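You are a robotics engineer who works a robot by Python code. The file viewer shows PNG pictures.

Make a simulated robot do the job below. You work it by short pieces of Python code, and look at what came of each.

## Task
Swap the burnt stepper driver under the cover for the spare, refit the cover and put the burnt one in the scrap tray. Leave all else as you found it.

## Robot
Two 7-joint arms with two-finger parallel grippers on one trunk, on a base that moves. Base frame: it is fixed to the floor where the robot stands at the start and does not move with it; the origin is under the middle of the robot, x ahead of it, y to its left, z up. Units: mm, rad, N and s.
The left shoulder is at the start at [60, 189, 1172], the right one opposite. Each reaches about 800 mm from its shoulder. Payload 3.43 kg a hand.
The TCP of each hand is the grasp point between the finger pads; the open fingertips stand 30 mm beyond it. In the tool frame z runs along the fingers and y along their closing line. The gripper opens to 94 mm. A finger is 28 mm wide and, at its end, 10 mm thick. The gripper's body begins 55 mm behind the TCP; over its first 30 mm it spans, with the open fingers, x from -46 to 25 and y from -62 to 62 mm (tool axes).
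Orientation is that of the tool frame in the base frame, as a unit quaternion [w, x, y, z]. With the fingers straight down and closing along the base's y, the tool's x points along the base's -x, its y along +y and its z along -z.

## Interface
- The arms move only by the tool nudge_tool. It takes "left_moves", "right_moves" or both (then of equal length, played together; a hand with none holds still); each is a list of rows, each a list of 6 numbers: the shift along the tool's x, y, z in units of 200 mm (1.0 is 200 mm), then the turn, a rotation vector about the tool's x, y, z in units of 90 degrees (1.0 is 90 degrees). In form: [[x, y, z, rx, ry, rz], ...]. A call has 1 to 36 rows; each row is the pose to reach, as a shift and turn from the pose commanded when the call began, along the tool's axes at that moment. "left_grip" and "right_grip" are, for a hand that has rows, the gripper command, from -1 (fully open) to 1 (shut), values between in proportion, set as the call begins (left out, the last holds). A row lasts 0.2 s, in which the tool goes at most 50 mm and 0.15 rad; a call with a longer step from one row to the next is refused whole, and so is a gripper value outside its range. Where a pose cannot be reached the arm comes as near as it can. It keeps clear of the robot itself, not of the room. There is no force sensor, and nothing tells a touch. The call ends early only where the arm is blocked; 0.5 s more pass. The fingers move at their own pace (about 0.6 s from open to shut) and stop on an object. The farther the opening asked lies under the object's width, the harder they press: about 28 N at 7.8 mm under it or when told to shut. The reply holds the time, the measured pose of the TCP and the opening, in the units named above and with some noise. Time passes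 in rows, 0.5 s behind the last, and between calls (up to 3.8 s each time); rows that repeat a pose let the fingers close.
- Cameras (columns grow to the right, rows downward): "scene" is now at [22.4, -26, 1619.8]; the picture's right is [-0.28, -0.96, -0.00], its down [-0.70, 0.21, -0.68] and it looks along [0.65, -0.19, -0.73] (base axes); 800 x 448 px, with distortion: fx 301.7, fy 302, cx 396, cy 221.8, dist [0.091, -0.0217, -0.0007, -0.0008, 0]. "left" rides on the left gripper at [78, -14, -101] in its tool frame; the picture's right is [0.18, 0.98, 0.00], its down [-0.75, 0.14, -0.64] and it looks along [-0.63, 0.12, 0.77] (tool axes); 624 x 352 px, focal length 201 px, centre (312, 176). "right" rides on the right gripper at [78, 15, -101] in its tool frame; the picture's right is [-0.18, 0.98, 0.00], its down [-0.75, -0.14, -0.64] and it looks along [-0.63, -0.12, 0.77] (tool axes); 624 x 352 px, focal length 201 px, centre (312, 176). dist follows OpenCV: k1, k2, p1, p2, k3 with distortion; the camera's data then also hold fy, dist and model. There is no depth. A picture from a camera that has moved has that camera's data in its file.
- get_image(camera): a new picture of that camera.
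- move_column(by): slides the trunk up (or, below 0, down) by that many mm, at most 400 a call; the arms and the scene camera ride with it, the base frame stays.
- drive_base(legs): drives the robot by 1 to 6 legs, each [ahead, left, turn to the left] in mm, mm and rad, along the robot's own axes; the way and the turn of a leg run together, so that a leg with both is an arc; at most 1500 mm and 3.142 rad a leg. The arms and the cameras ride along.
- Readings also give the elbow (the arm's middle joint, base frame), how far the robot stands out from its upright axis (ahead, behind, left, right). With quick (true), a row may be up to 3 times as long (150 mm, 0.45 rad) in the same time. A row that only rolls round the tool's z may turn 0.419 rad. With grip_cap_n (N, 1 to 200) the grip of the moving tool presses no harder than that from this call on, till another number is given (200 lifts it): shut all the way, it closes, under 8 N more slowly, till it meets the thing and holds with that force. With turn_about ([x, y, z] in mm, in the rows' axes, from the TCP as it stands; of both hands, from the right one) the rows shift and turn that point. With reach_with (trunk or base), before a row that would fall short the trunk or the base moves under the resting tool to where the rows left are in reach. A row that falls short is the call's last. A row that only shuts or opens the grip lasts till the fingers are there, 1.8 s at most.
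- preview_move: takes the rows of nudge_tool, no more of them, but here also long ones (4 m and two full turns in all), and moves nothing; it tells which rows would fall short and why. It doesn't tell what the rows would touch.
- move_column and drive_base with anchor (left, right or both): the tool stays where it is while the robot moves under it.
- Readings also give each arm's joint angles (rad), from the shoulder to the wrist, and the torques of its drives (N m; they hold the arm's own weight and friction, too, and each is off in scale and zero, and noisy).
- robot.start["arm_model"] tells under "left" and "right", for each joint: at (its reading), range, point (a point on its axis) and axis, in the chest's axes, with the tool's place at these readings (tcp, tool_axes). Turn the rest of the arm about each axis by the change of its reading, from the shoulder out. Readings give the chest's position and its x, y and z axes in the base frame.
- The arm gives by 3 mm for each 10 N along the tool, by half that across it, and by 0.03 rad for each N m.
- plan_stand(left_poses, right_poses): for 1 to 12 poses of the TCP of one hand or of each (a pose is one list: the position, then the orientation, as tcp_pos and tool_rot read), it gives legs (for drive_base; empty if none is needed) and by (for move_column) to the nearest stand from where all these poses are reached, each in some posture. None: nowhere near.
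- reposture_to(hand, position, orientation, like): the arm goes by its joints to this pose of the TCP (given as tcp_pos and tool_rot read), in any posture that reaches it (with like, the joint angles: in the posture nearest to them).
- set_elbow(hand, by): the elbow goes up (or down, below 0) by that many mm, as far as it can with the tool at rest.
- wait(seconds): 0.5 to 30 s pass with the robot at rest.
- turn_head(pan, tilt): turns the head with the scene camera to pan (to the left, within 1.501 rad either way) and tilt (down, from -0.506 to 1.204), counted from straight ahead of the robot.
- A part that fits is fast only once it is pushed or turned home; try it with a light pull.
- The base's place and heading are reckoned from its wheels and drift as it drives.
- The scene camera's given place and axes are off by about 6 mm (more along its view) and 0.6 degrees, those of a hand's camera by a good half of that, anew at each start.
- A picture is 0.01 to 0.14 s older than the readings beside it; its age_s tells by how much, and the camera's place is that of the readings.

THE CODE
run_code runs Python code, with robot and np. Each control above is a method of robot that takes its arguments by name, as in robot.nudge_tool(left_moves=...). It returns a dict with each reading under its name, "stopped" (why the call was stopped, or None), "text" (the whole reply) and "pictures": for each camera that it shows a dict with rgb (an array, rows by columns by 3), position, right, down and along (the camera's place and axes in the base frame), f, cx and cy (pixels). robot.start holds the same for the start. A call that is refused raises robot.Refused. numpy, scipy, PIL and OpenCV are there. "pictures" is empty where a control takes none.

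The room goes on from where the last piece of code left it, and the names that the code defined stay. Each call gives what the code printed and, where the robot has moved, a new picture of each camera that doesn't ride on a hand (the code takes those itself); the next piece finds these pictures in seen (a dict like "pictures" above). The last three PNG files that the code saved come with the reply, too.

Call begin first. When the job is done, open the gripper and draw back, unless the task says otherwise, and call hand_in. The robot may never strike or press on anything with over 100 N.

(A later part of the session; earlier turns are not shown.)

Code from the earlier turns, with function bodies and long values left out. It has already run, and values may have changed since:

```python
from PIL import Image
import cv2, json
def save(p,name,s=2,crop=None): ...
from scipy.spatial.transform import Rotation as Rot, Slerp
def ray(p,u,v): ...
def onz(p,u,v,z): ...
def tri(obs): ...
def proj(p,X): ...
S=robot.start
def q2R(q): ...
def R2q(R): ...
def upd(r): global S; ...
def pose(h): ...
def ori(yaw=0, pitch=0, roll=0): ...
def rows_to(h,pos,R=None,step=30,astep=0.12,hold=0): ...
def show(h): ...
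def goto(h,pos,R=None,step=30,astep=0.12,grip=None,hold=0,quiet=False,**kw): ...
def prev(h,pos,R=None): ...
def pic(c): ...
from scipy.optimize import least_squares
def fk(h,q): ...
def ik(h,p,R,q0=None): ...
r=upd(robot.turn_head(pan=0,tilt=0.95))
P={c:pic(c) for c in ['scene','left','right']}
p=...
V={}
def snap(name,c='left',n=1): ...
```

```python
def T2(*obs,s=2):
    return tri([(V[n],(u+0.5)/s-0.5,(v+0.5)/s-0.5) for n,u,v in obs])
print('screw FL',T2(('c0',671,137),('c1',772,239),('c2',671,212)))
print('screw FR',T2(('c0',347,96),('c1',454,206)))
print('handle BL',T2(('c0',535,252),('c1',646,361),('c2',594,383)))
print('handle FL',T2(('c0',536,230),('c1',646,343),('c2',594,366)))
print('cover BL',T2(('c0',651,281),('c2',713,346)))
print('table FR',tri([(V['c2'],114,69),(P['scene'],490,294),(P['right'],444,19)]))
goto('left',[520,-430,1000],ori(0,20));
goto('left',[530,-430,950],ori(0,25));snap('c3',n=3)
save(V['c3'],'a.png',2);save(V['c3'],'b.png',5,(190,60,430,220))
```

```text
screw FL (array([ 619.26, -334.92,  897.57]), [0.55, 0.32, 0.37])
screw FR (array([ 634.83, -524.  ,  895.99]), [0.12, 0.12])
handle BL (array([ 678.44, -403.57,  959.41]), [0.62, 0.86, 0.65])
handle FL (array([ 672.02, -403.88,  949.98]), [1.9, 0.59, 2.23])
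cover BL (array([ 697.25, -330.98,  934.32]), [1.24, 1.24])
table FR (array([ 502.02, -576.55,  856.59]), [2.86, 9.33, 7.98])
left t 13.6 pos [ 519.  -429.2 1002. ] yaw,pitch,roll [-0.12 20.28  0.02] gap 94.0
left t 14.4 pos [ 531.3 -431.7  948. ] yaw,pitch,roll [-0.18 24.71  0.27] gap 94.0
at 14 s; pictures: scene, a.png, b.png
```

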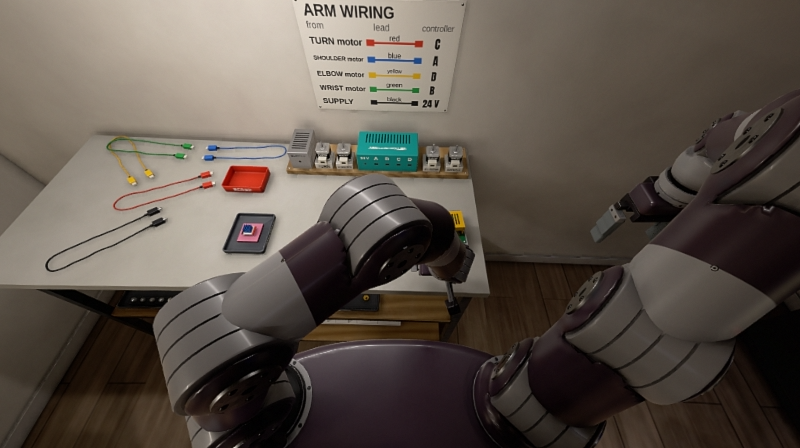

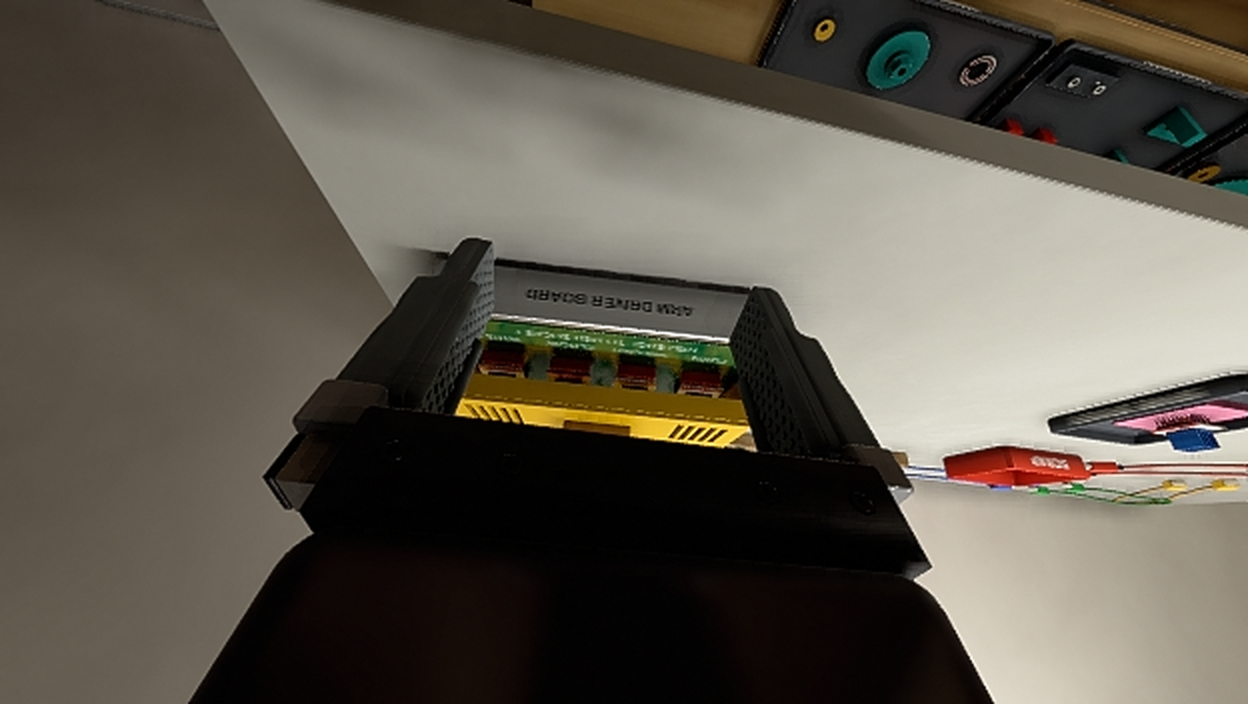

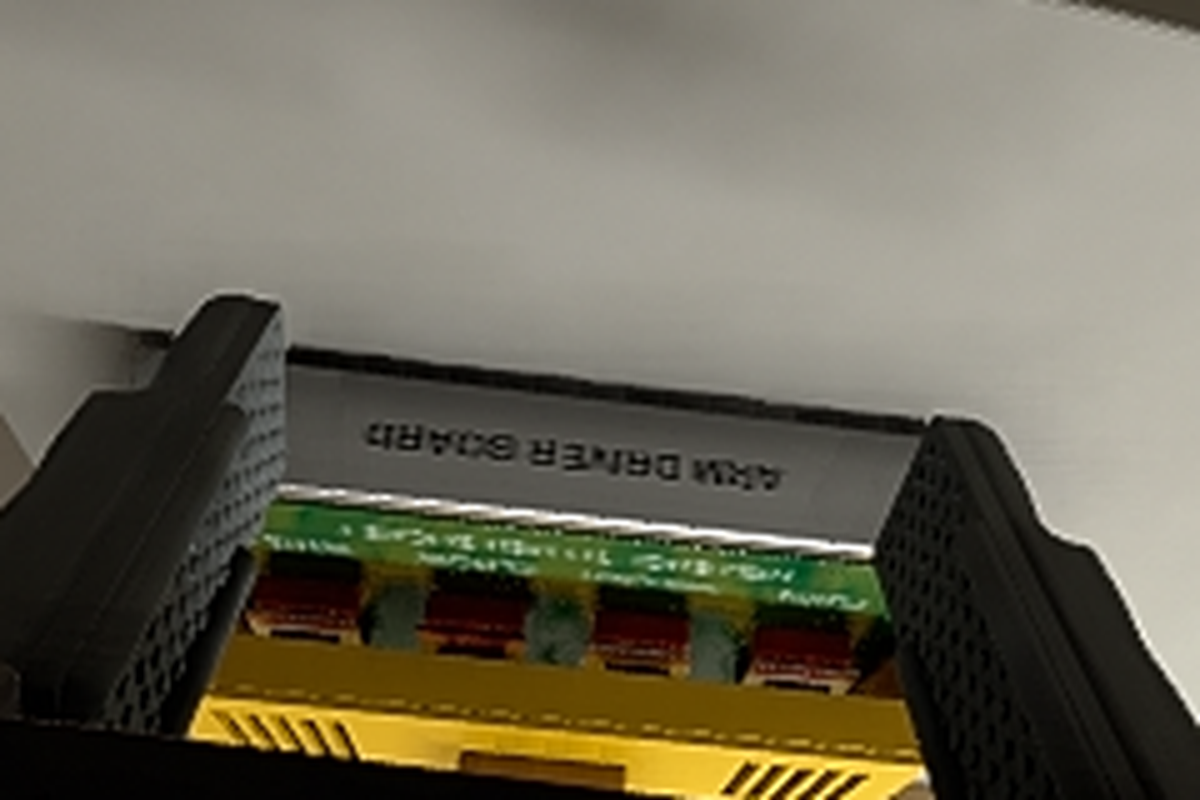

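```python
goto('left',[560,-430,1040],ori(0,10))
goto('left',[680,-400,1035],ori(0));snap('c4',n=3)
goto('left',[670,-400,1035],ori(-45));snap('c5',n=3)
goto('left',[675,-400,1035],ori(-85));snap('c6',n=3)
goto('left',[675,-450,1035],ori(-85));snap('c7',n=3)
print(S['left_joint angles'])
def sheet(names,fn,s=1.5,crop=None,cols=2):
    ims=[]
    for n in names:
        im=Image.fromarray(np.asarray(V[n]['rgb']).astype(np.uint8))
        if crop: im=im.crop(crop)
        ims.append(im.resize((int(im.width*s),int(im.height*s)),Image.LANCZOS))
    w,h=ims[0].size;rows=(len(ims)+cols-1)//cols
    o=Image.new('RGB',(w*cols,h*rows))
    for i,im in enumerate(ims): o.paste(im,(w*(i%cols),h*(i//cols)))
    o.save(fn)
sheet(['c4','c5','c6','c7'],'a.png',2,(100,0,500,240))
```

```text
left t 15.6 pos [ 556.2 -426.8 1040.3] yaw,pitch,roll [ 0.23  9.98 -0.02] gap 94.0
left t 18.0 pos [ 671.7 -403.9 1034.9] yaw,pitch,roll [ 0.    0.92 -0.11] gap 94.0
left t 19.4 pos [ 670.3 -401.1 1034.3] yaw,pitch,roll [-32.16   0.5   -0.09] gap 94.0
left t 20.7 pos [ 670.2 -398.5 1031.7] yaw,pitch,roll [-58.57   0.2    0.11] gap 94.0
left t 21.5 pos [ 669.7 -405.1 1031.2] yaw,pitch,roll [-61.59   0.1    0.06] gap 94.0
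[-0.562, 0.792, 0.094, 1.274, 0.0, 0.974, -0.524]
at 22 s; pictures: scene, a.png
```

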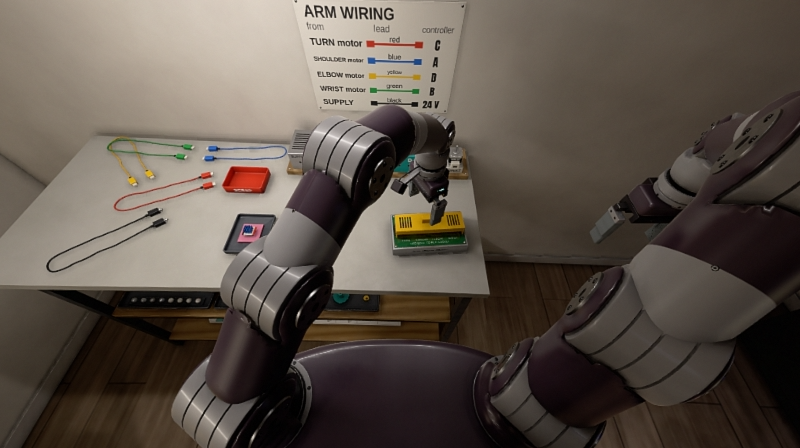

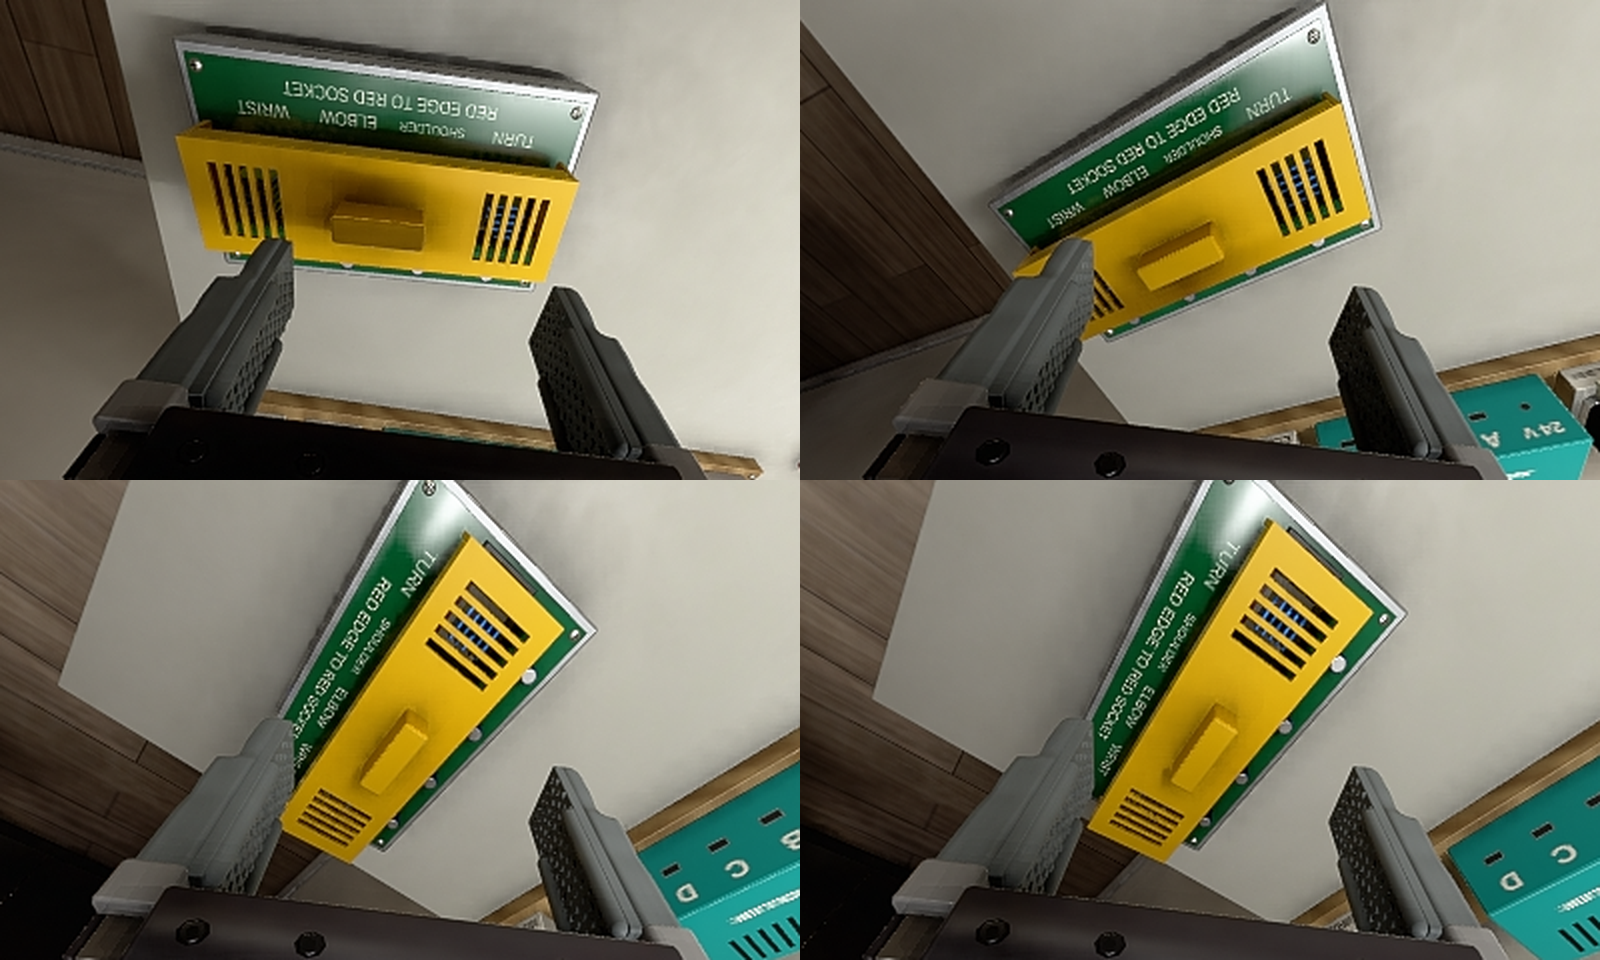

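```python
r=upd(robot.move_column(by=90))
r=upd(robot.drive_base(legs=[[30,-90,0]]))
print(r['text'])
_goto=goto
def goto(h,pos,R=None,**kw):
    r=_goto(h,pos,R,**kw)
    if 'short' in r['text'] or r.get('stopped'): print('!!',[l for l in r['text'].split('\n') if 'short' in l or 'stop' in l or 'block' in l])
    return r
goto('left',[675,-400,1035],ori(-85));snap('d0',n=3)
goto('left',[675,-460,1035],ori(-85));snap('d1',n=3)
goto('left',[690,-430,1020],ori(-40));snap('d2',n=3)
goto('left',[680,-430,1020],ori(5));snap('d3',n=3)
goto('left',[690,-430,1035],ori(50));snap('d4',n=3)
goto('left',[675,-400,1035],ori(95));snap('d5',n=3)
print(S['left_joint angles'])
sheet(['d0','d1','d2','d3','d4','d5'],'a.png',2,(100,0,500,240))
```

```text
time: 24.9
left_tcp_pos: [701.1, -494.6, 1119.5]
left_tool_rot: [0.001, 0.51, 0.86, 0.0]
left_finger_gap: 94.0
left_joint angles: [-0.56, 0.798, 0.082, 1.286, 0.002, 0.97, -0.524]
left_joint torques: [0.46, -15.87, -10.3, -4.73, 0.13, -0.1, 0.06]
left_elbow: [490.8, -360.9, 1449.4]
right_tcp_pos: [559.6, -869.4, 1212.6]
right_tool_rot: [-0.001, -0.006, 1.0, 0.0]
right_finger_gap: 93.8
right_joint angles: [0.757, 0.342, 0.035, 1.815, 0.0, 0.949, -0.756]
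right_joint torques: [-0.66, -9.6, -7.28, -4.45, -0.07, -0.07, 0.0]
right_elbow: [378.9, -705.5, 1547.9]
trunk travel left (down, up): [-836.0, 154.0]
robot x, y, heading: [212.8, -418.8, 0.008]
stands out: [549.0, 246.0, 277.0, 517.0]
chest position: [215.1, -421.4, 1264.1]
chest axes: [[0.9999, 0.012, -0.0017], [-0.012, 0.9999, 0.0019], [0.0017, -0.0019, 1.0]]
head pan, tilt: [-0.002, 0.949]
left t 26.3 pos [ 675.5 -398.8 1035.4] yaw,pitch,roll [-85.38  -0.     0.  ] gap 94.0
left t 27.2 pos [ 676.8 -461.  1035.5] yaw,pitch,roll [-84.73  -0.25  -0.07] gap 94.0
left t 29.1 pos [ 687.7 -429.8 1019.1] yaw,pitch,roll [-39.62   0.12  -0.32] gap 94.0
left t 30.9 pos [ 679.5 -429.9 1020.4] yaw,pitch,roll [ 4.59  0.23 -0.01] gap 94.0
left t 32.7 pos [ 691.  -429.3 1035.7] yaw,pitch,roll [50.16  0.15  0.06] gap 94.0
left t 34.6 pos [ 674.  -400.2 1034.2] yaw,pitch,roll [94.78 -0.23  0.25] gap 94.0
[-0.408, 0.693, 0.311, 1.532, 0.009, 0.607, 2.044]
at 35 s; pictures: scene, a.png
```

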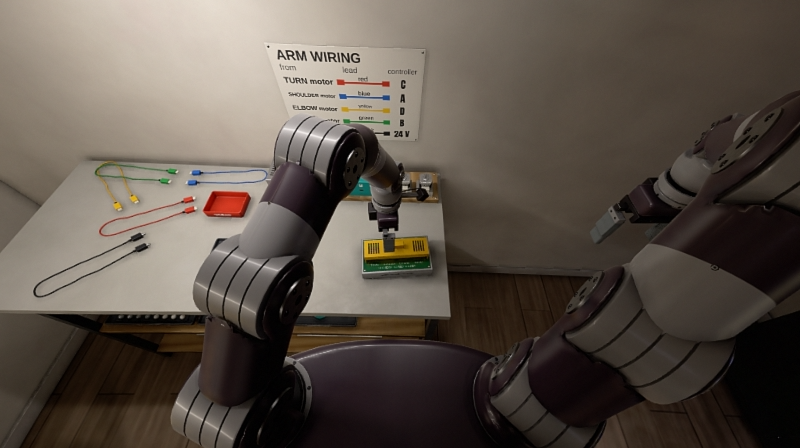

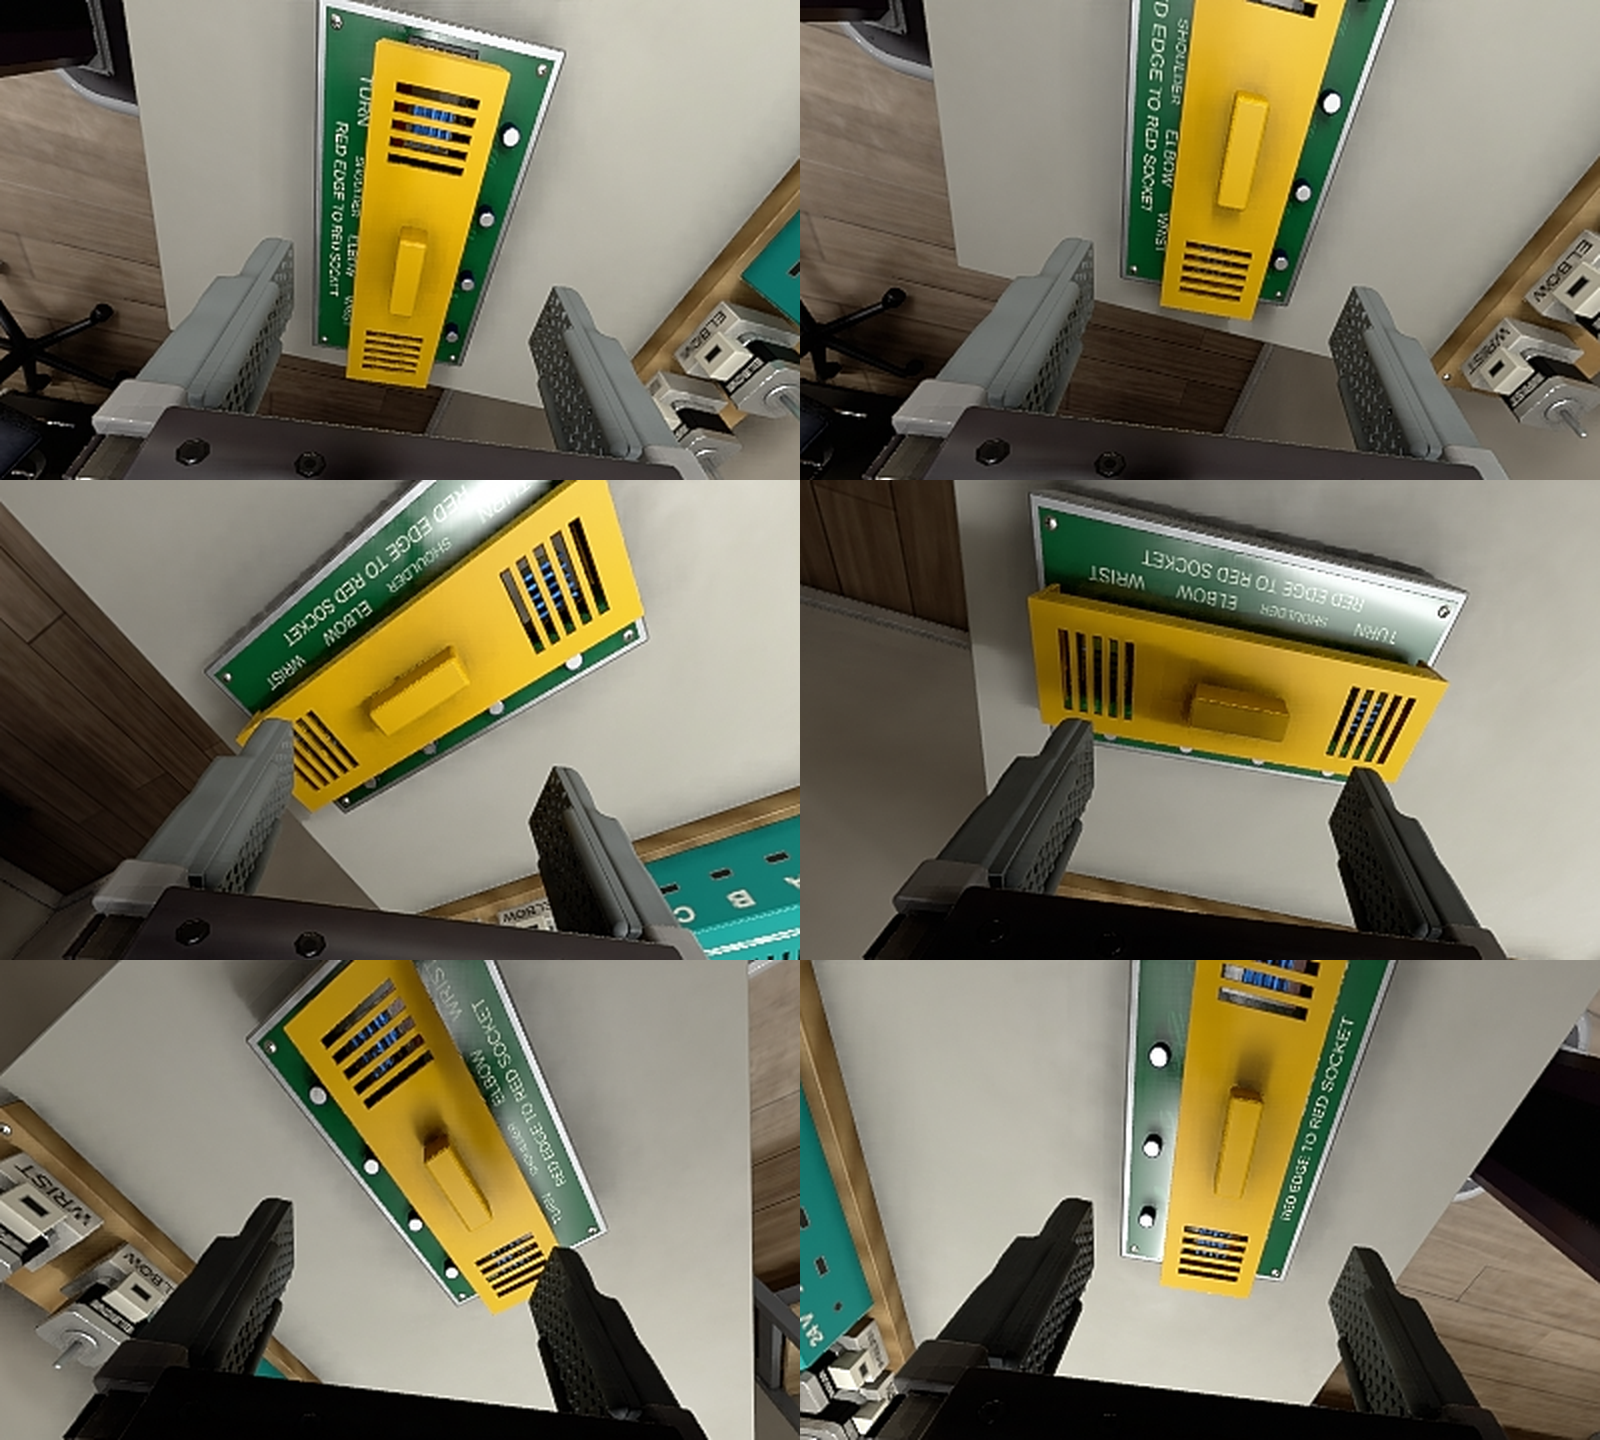

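```python
goto('left',[690,-430,1030],ori(-30),step=40,astep=0.14)
goto('left',[680,-440,1030],ori(-85,0,0)*Rot.from_euler('y',22,degrees=True));snap('d6',n=3)
goto('left',[680,-400,1030],ori(-85,0,0)*Rot.from_euler('x',20,degrees=True));snap('d7',n=3)
goto('left',[690,-430,1030],ori(0,-12,0));snap('d8',n=3)
goto('left',[690,-420,1020],ori(0,0,-20));snap('d9',n=3)
sheet(['d6','d7','d8','d9'],'a.png',2,(100,0,500,240))
```

```text
left t 38.3 pos [ 690.3 -430.5 1030.1] yaw,pitch,roll [-29.77   0.1    0.5 ] gap 94.0
left t 40.6 pos [ 682.1 -437.1 1027. ] yaw,pitch,roll [-71.96 -16.68   1.84] gap 94.0
!! ['left hand out of reach, approached as far as the arm can: row 8 (row 8: joint 6 at its end (1 is at the shoulder); short by 3.0 mm and 0.122 rad)']
left t 41.8 pos [ 678.1 -415.6 1030.5] yaw,pitch,roll [-80.2   -8.01 -10.5 ] gap 94.0
!! ['left hand out of reach, approached as far as the arm can: row 4 (row 4: joint 6 at its end (1 is at the shoulder); short by 9.0 mm and 0.122 rad)']
left t 42.5 pos [ 676.4 -415.1 1030.1] yaw,pitch,roll [-70.19  -9.25  -9.45] gap 94.0
!! ['left hand out of reach, approached as far as the arm can: row 2 (row 2: joint 6 at its end (1 is at the shoulder); short by 3.0 mm and 0.052 rad)']
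left t 45.1 pos [ 689.3 -418.8 1020.6] yaw,pitch,roll [  0.21  -0.15 -20.04] gap 94.0
at 45 s; pictures: scene, a.png
```

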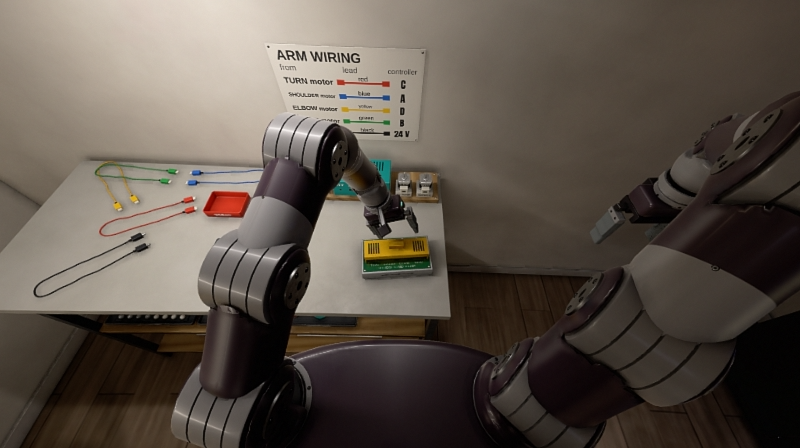

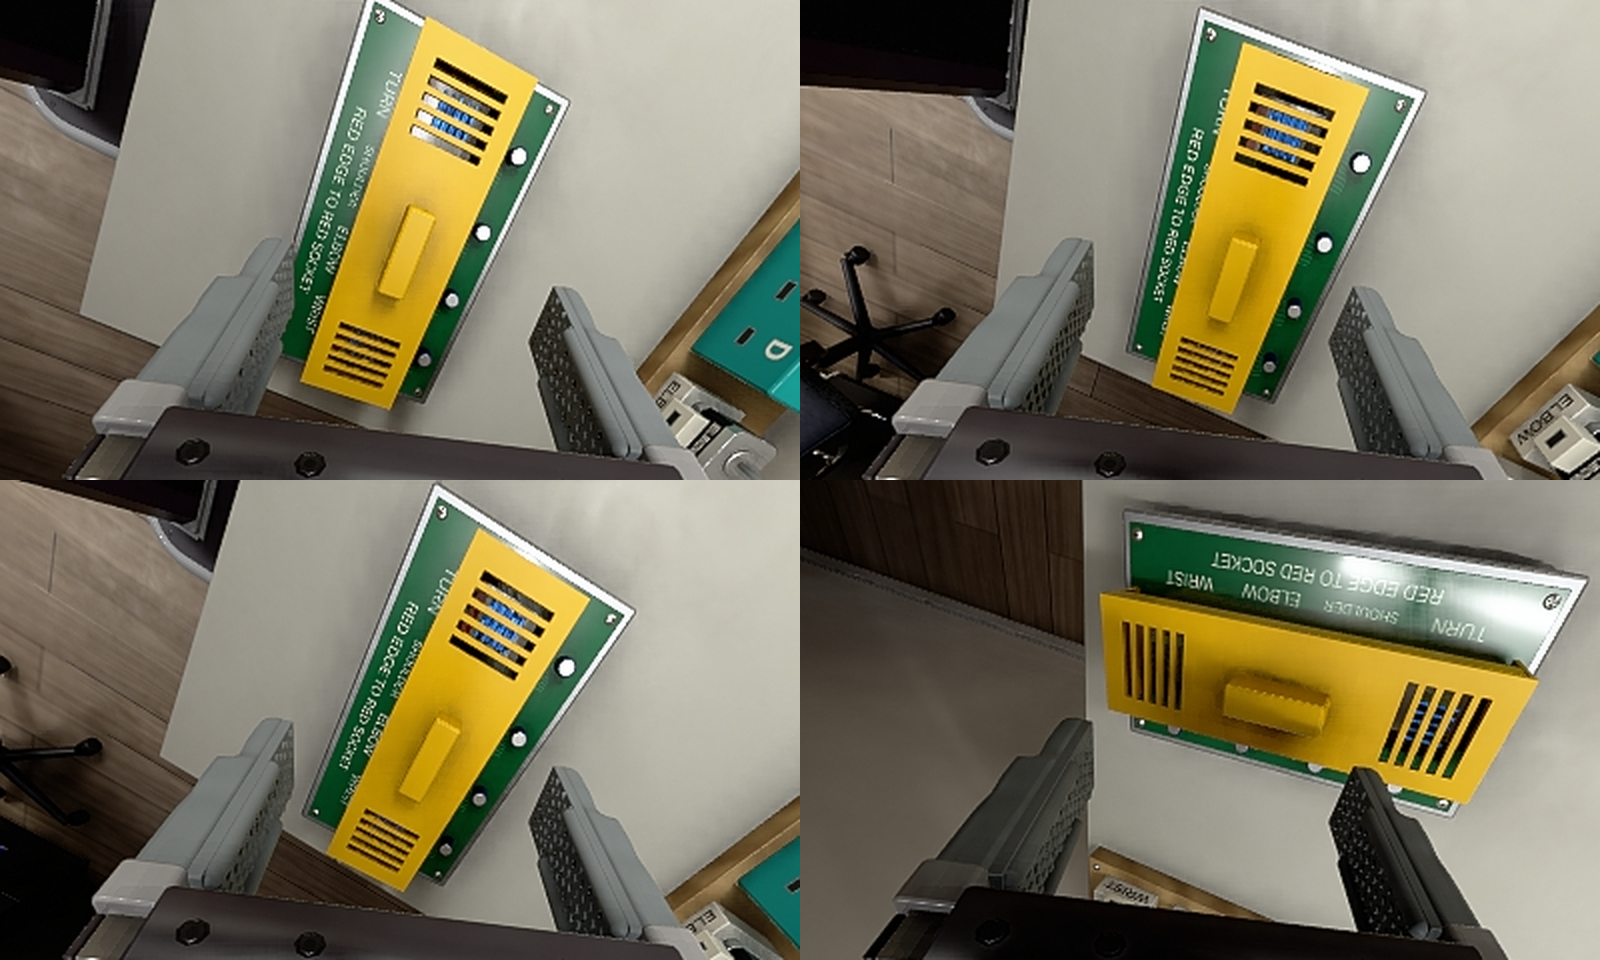

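```python
def sh(X,Y): return ((X%800+.5)/2-.5+100,(Y%480+.5)/2-.5)
raw={'FL':{'d0':(336,21),'d3':(1443,610),'d4':(593,1231),'d5':(1275,1273),'d6':(380,17),'d7':(1210,34),'d8':(441,512),'d9':(1551,600)},
'BL':{'d0':(542,70),'d2':(629,635),'d4':(461,1297),'d5':(1133,1250),'d6':(549,108),'d7':(1400,104),'d8':(611,619),'d9':(1443,804)},
'FR':{'d0':(323,340),'d1':(1133,269),'d2':(227,677),'d3':(1051,523),'d7':(1139,347),'d8':(315,812),'d9':(1137,534)},
'BR':{'d0':(453,357),'d1':(1280,294),'d2':(346,801),'d4':(271,1047),'d6':(418,392),'d7':(1269,392),'d9':(1143,722)},
'c1':{'d0':(511,136),'d4':(452,1273),'d5':(1146,1219),'d6':(519,157),'d7':(1361,163),'d8':(566,667)},
'c2':{'d0':(487,219),'d1':(1332,103),'d4':(415,1224),'d5':(1152,1149),'d6':(483,233),'d7':(1325,244),'d8':(519,739)},
'c3':{'d0':(467,284),'d1':(1303,193),'d4':(372,1167),'d5':(1159,1056),'d6':(452,300),'d7':(1294,311),'d8':(479,799)},
'c4':{'d0':(452,336),'d1':(1281,263),'d4':(318,1095),'d6':(424,359),'d7':(1269,366),'d8':(446,849)}}
def cen(p,u,v,r=4):
    im=np.asarray(p['rgb'],float);g=im[...,[0,2]].mean(2)
    for it in range(3):
        yy,xx=np.mgrid[:g.shape[0],:g.shape[1]];m=(xx-u)**2+(yy-v)**2<=r*r
        lo,hi=np.percentile(g[m],10),np.percentile(g[m],90)
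        w=np.clip((g[m]-lo)/(hi-lo)-0.3,0,0.4)
        u,v=(w*xx[m]).sum()/w.sum(),(w*yy[m]).sum()/w.sum()
    return u,v
OBS={k:{n:(cen(V[n],*sh(*xy),r=5.5) if k[0]=='c' else sh(*xy)) for n,xy in d.items()} for k,d in raw.items()}
CAL={'left':np.zeros(6),'right':np.zeros(6)}
def cal(p,c=None,h='left'):
    if c is None: c=CAL[h]
    M=np.stack([p['right'],p['down'],p['along']],1)
    U,_,Vt=np.linalg.svd(M);M=U@Vt
    q=dict(p);q['position']=np.array(p['position'])+M@c[:3]
    M2=M@Rot.from_rotvec(c[3:6]/1000).as_matrix()
    q['right'],q['down'],q['along']=M2.T
    return q
def BA(OBS,h='left',fitf=False):
    ks=list(OBS);X0=np.array([tri([(V[n],*uv) for n,uv in OBS[k].items()])[0] for k in ks])
    def f(x):
        C={n:cal(V[n],x[:6]) for k in ks for n in OBS[k]}
        r=[proj(C[n],x[6+3*i:9+3*i])[0]-uv for i,k in enumerate(ks) for n,uv in OBS[k].items()]
        return np.r_[np.concatenate(r),x[:3]/3*0.4,x[3:6]/6*0.4]
    x0=np.r_[np.zeros(6),X0.ravel()];print('rms0',np.sqrt(np.mean(f(x0)**2)))
    s=least_squares(f,x0,loss='soft_l1',f_scale=0.5)
    print('rms',np.sqrt(np.mean(s.fun**2)),'cal',s.x[:6],'sd',0.4*np.sqrt(np.diag(np.linalg.inv(s.jac.T@s.jac)))[:6])
    i=0;per={}
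    for k in ks:
        for n in OBS[k]: per.setdefault(n,[]).append(s.fun[i:i+2]);i+=2
    for n in sorted(per): print(n,np.mean(per[n],0),np.std(per[n],0))
    return s.x[:6],{k:s.x[6+3*i:9+3*i] for i,k in enumerate(ks)}
c,PTS=BA(OBS);CAL['left']=c
for k in PTS: print(k,PTS[k])
```

```text
rms0 1.0744431269730077
rms 0.5484636155965584 cal [ 2.24  0.58 -4.74  4.06 -4.23  2.02] sd [1.12 0.91 0.73 3.31 4.19 3.39]
d0 [-0.41 -0.04] [0.41 0.13]
d1 [-0.48  0.13] [0.36 0.2 ]
d2 [-0.41 -0.29] [0.61 0.21]
d3 [0.61 0.06] [0.24 0.3 ]
d4 [-0.44  0.13] [0.6  0.76]
d5 [ 0.18 -0.47] [0.25 0.49]
d6 [ 0.66 -0.24] [0.41 0.36]
d7 [-0.27  0.53] [0.39 0.57]
d8 [ 0.49 -0.11] [0.23 0.27]
d9 [0.09 0.37] [0.29 0.21]
FL [ 616.16 -332.83  898.95]
BL [ 716.12 -324.95  900.81]
FR [ 630.76 -522.46  898.86]
BR [ 731.46 -514.21  897.84]
c1 [ 709.96 -354.74  912.02]
c2 [ 713.38 -398.12  912.05]
c3 [ 717.2  -442.11  911.12]
c4 [ 720.44 -485.8   911.04]
at 45 s; pictures: none, as the robot has not moved
```

```python
from PIL import ImageDraw
B0=np.mean([PTS[k] for k in ['FL','BL','FR','BR']],0);BY=4.55
def b2w(x,y,z,O=None,yaw=None):
    O=B0 if O is None else O;a=np.radians(BY if yaw is None else yaw)
    return np.array([O[0]+x*np.cos(a)-y*np.sin(a),O[1]+x*np.sin(a)+y*np.cos(a),z])
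def w2b(p,O=None,yaw=None):
    O=B0 if O is None else O;a=np.radians(BY if yaw is None else yaw);d=np.array(p)-O
    return np.array([d[0]*np.cos(a)+d[1]*np.sin(a),-d[0]*np.sin(a)+d[1]*np.cos(a),p[2]])
def ortho(p,z,xr,yr,res=6,O=None,yaw=None,grid=10,gain=1,h='left',label=''):
    # picture up = +x, picture left = +y
    q=cal(p,h=h)
    xs=xr[1]-(np.arange(int((xr[1]-xr[0])*res))+.5)/res;ys=yr[1]-(np.arange(int((yr[1]-yr[0])*res))+.5)/res
    Y,X=np.meshgrid(ys,xs)
    W=b2w(X.ravel(),Y.ravel(),np.full(X.size,z),O,yaw).T
    uv=proj(q,W).astype(np.float32).reshape(X.shape+(2,))
    im=cv2.remap(np.asarray(p['rgb'],np.float32),uv[...,0],uv[...,1],cv2.INTER_CUBIC)
    im=Image.fromarray((255*np.clip(im/255,0,1)**(1/gain)).astype(np.uint8));d=ImageDraw.Draw(im,'RGBA')
    if grid:
        for x in np.arange(np.ceil(xr[0]/grid)*grid,xr[1]+.01,grid):
            v=(xr[1]-x)*res;d.line([0,v,im.width,v],fill=(0,255,255,70));d.text((1,v),f'{x:g}',fill=(255,0,255))
        for y in np.arange(np.ceil(yr[0]/grid)*grid,yr[1]+.01,grid):
            u=(yr[1]-y)*res;d.line([u,0,u,im.height],fill=(0,255,255,70));d.text((u+1,1),f'{y:g}',fill=(255,0,255))
    d.text((20,im.height-14),label,fill=(255,255,255))
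    return im
def tile(ims,fn,cols=2):
    w=max(i.width for i in ims);h=max(i.height for i in ims);rows=(len(ims)+cols-1)//cols
    o=Image.new('RGB',((w+4)*cols,(h+4)*rows))
    for i,im in enumerate(ims): o.paste(im,((w+4)*(i%cols),(h+4)*(i//cols)))
    o.save(fn)
print(B0)
tile([ortho(V[n],960,(-25,35),(-40,40),res=7,label=n) for n in ['d0','d1','d2','d3','d4','d5']],'a.png',3)
tile([ortho(V[n],940,(-40,50),(-110,110),res=3.6,label=n) for n in ['d0','d3','d7','d9']],'b.png',2)
```

```text
[ 673.63 -423.61  899.11]
at 45 s; pictures: a.png, b.png
```

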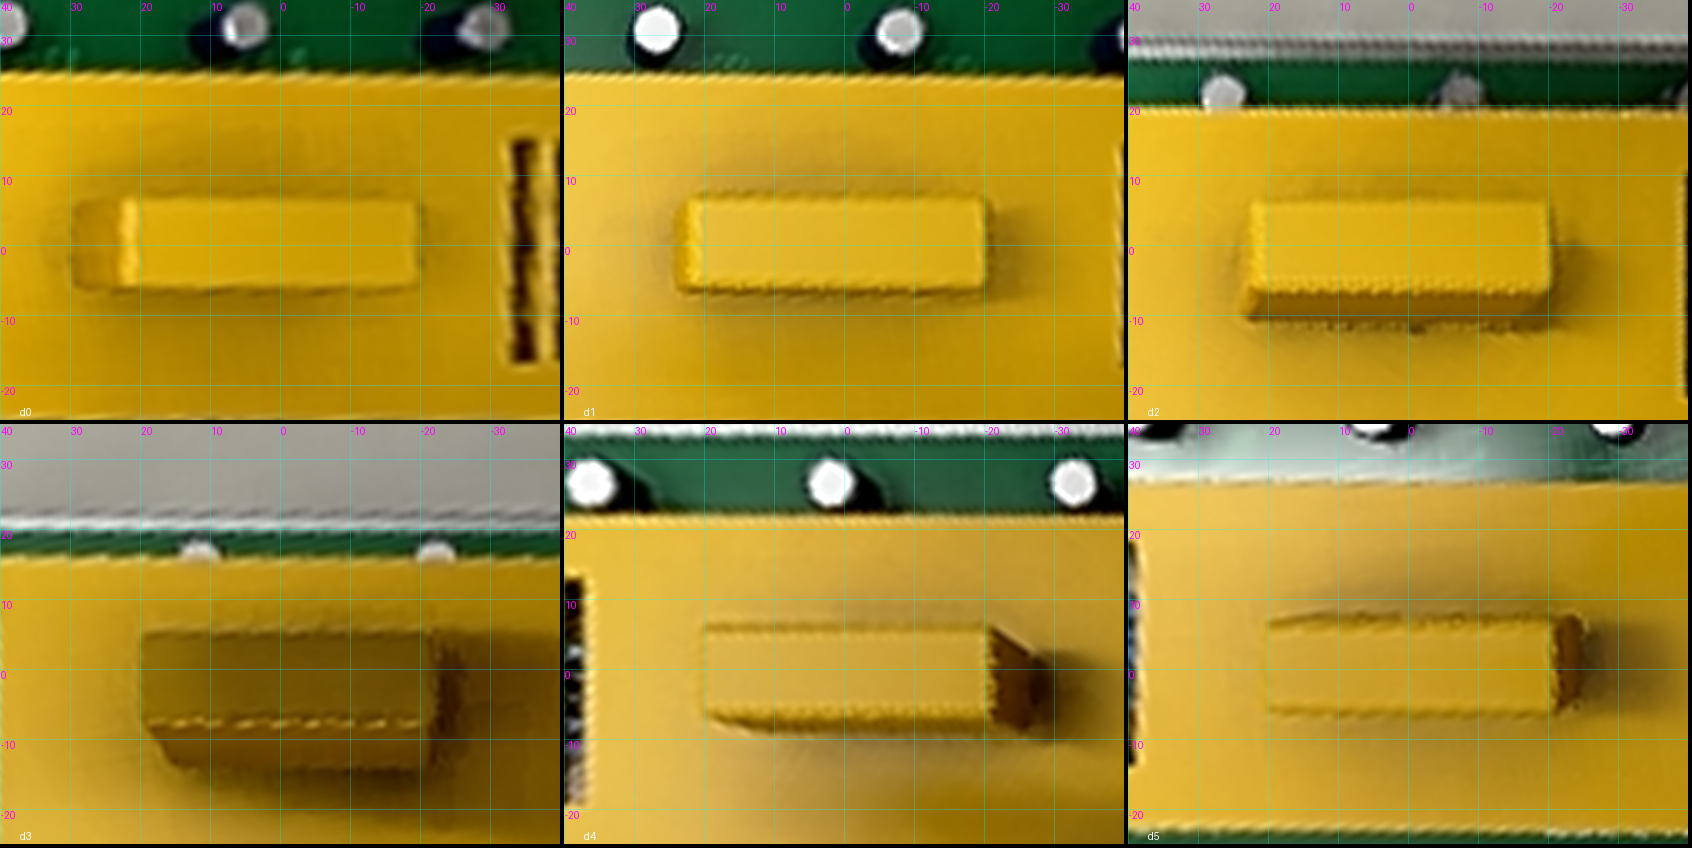

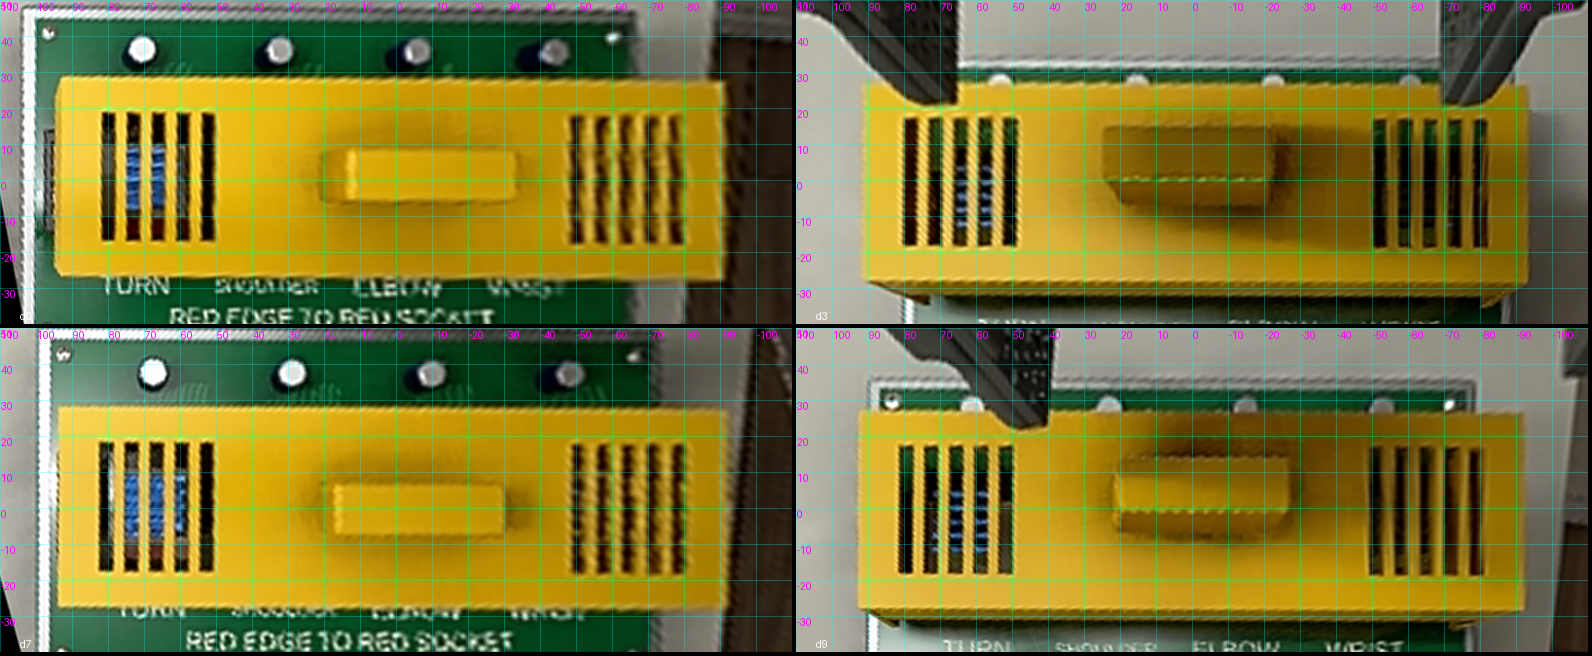

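```python
goto('left',[660,-300,1060],ori(0))
goto('left',[640,-100,1050],ori(0),step=45)
goto('left',[640,70,1000],ori(0),step=45);snap('s0',n=3)
goto('right',[620,-600,1120],ori(45),step=45)
goto('right',b2w(0,0,1040),ori(90+BY),step=40);snap('r0','right',n=3)
print(S['right_joint angles'],S['left_joint angles'])
save(V['s0'],'a.png',2);save(V['r0'],'b.png',2)
```

```text
left t 46.5 pos [ 660.6 -299.7 1060.3] yaw,pitch,roll [-0.23  0.34 -0.11] gap 94.0
left t 48.7 pos [ 640.1 -100.9 1049.1] yaw,pitch,roll [-0.34 -0.11  0.11] gap 94.0
left t 50.7 pos [ 638.2   70.4 1002.6] yaw,pitch,roll [ 0.11 -0.34  0.  ] gap 94.0
right t 53.2 pos [ 622.  -596.9 1119.4] yaw,pitch,roll [45.03  0.41  0.08] gap 93.8
right t 55.4 pos [ 670.  -426.  1038.6] yaw,pitch,roll [94.62 -0.32  0.17] gap 93.8
[-0.417, 0.712, 0.241, 1.593, -0.003, 0.599, -1.22] [0.67, 0.923, 0.157, 1.421, -0.003, 0.644, -0.675]
at 55 s; pictures: scene, a.png, b.png
```

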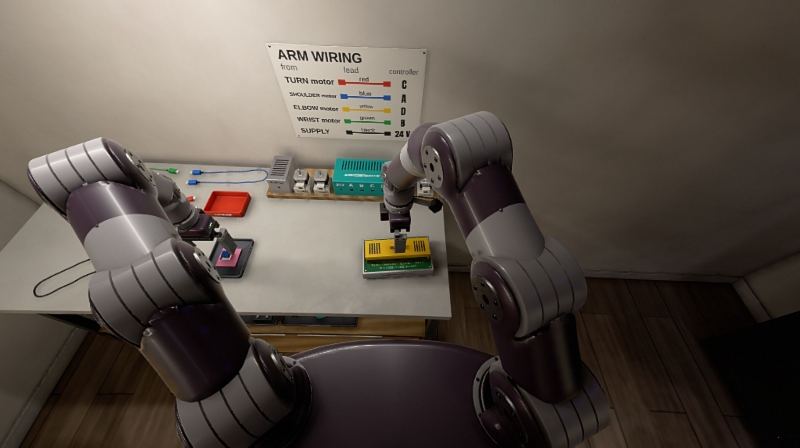

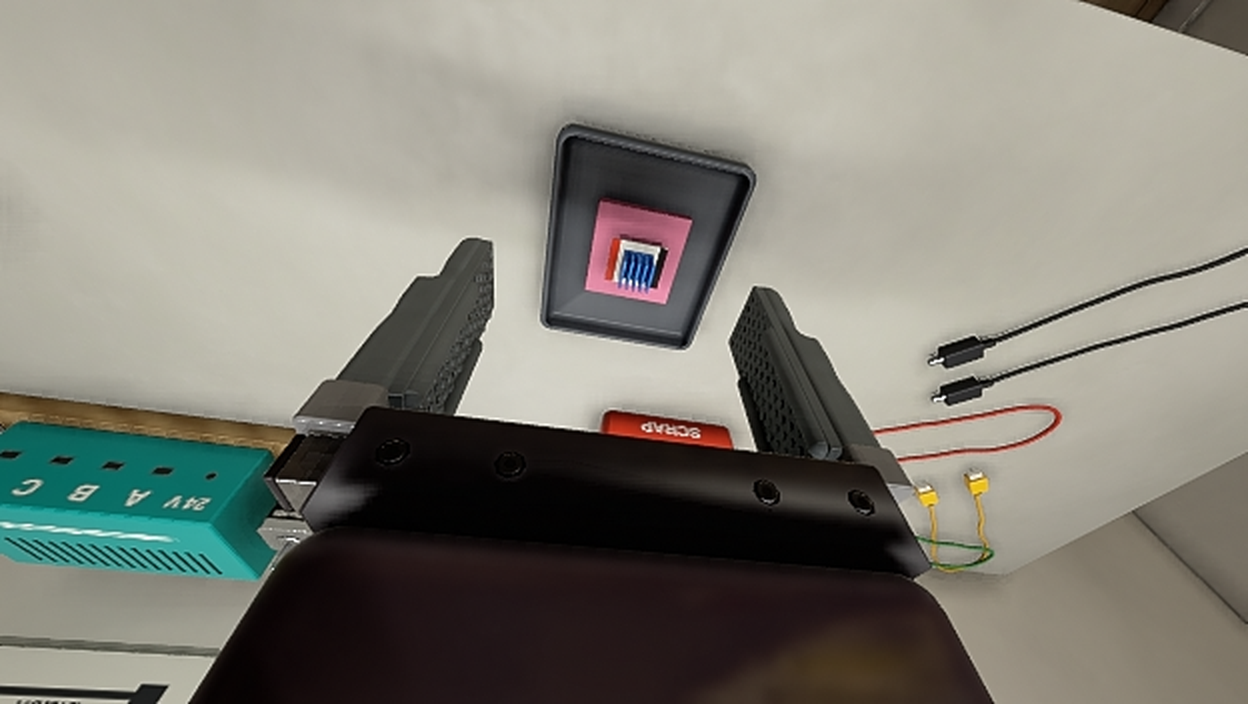

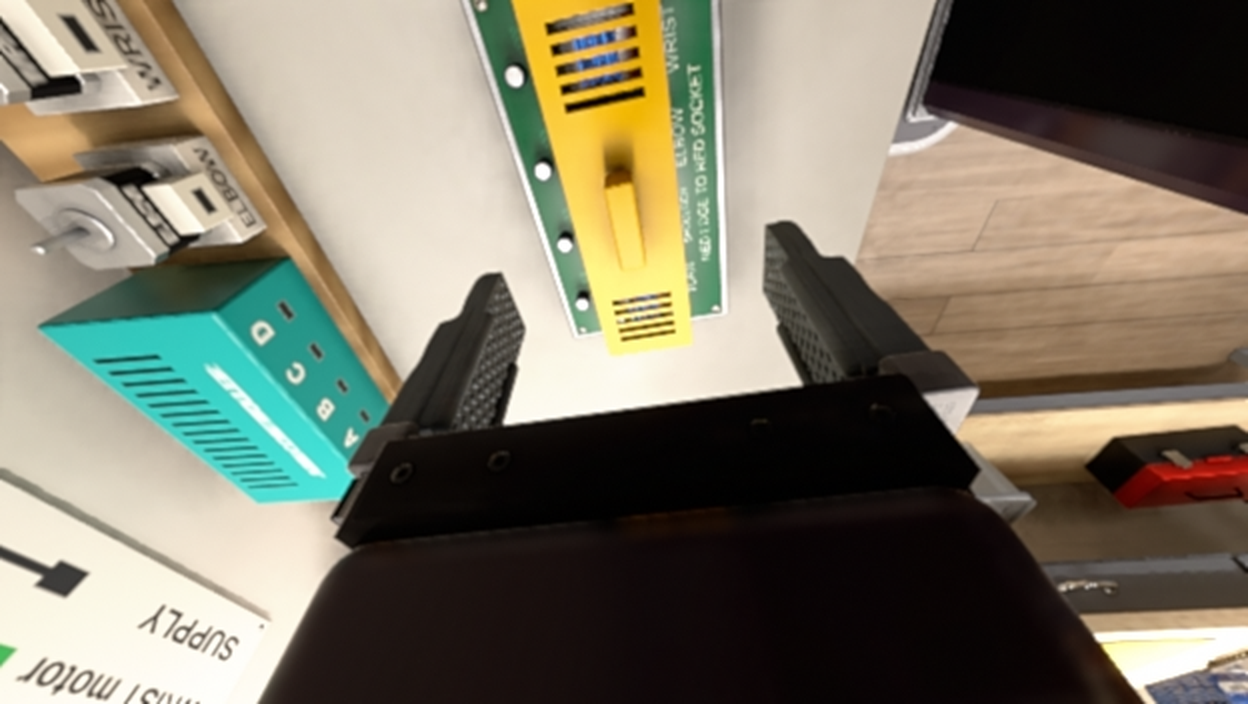

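```python
upd(robot.wait(seconds=1));show('right');show('left')
def gv(w): return float(1-2*w/94)
RC=ori(90+BY)
goto('right',b2w(0,0,1005),RC,step=15,grip=gv(36),hold=2)
goto('right',b2w(0,0,1000),RC,step=15,hold=2)
upd(robot.wait(seconds=1));show('right');print(w2b(pose('right')[0]))
snap('r1','right',n=3)
save(V['r1'],'a.png',5,(200,40,440,220))
tile([ortho(V['r1'],959,(-35,35),(-40,60),res=7,h='right'),ortho(V['r0'],959,(-35,35),(-40,60),res=7,h='right')],'b.png')
```

```text
right t 56.4 pos [ 671.6 -424.4 1039.1] yaw,pitch,roll [94.62 -0.16  0.17] gap 93.8
left t 56.4 pos [ 639.2   71.1 1002.4] yaw,pitch,roll [ 0.11 -0.34  0.  ] gap 94.0
right t 57.4 pos [ 673.7 -425.6 1005.5] yaw,pitch,roll [94.46 -0.14  0.49] gap 36.1
right t 58.2 pos [ 673.1 -423.2 1000.2] yaw,pitch,roll [94.46 -0.02 -0.49] gap 36.1
right t 59.2 pos [ 673.4 -423.2 1000.4] yaw,pitch,roll [94.46  0.06 -0.57] gap 36.1
[  -0.19    0.43 1000.4 ]
at 59 s; pictures: scene, a.png, b.png
```

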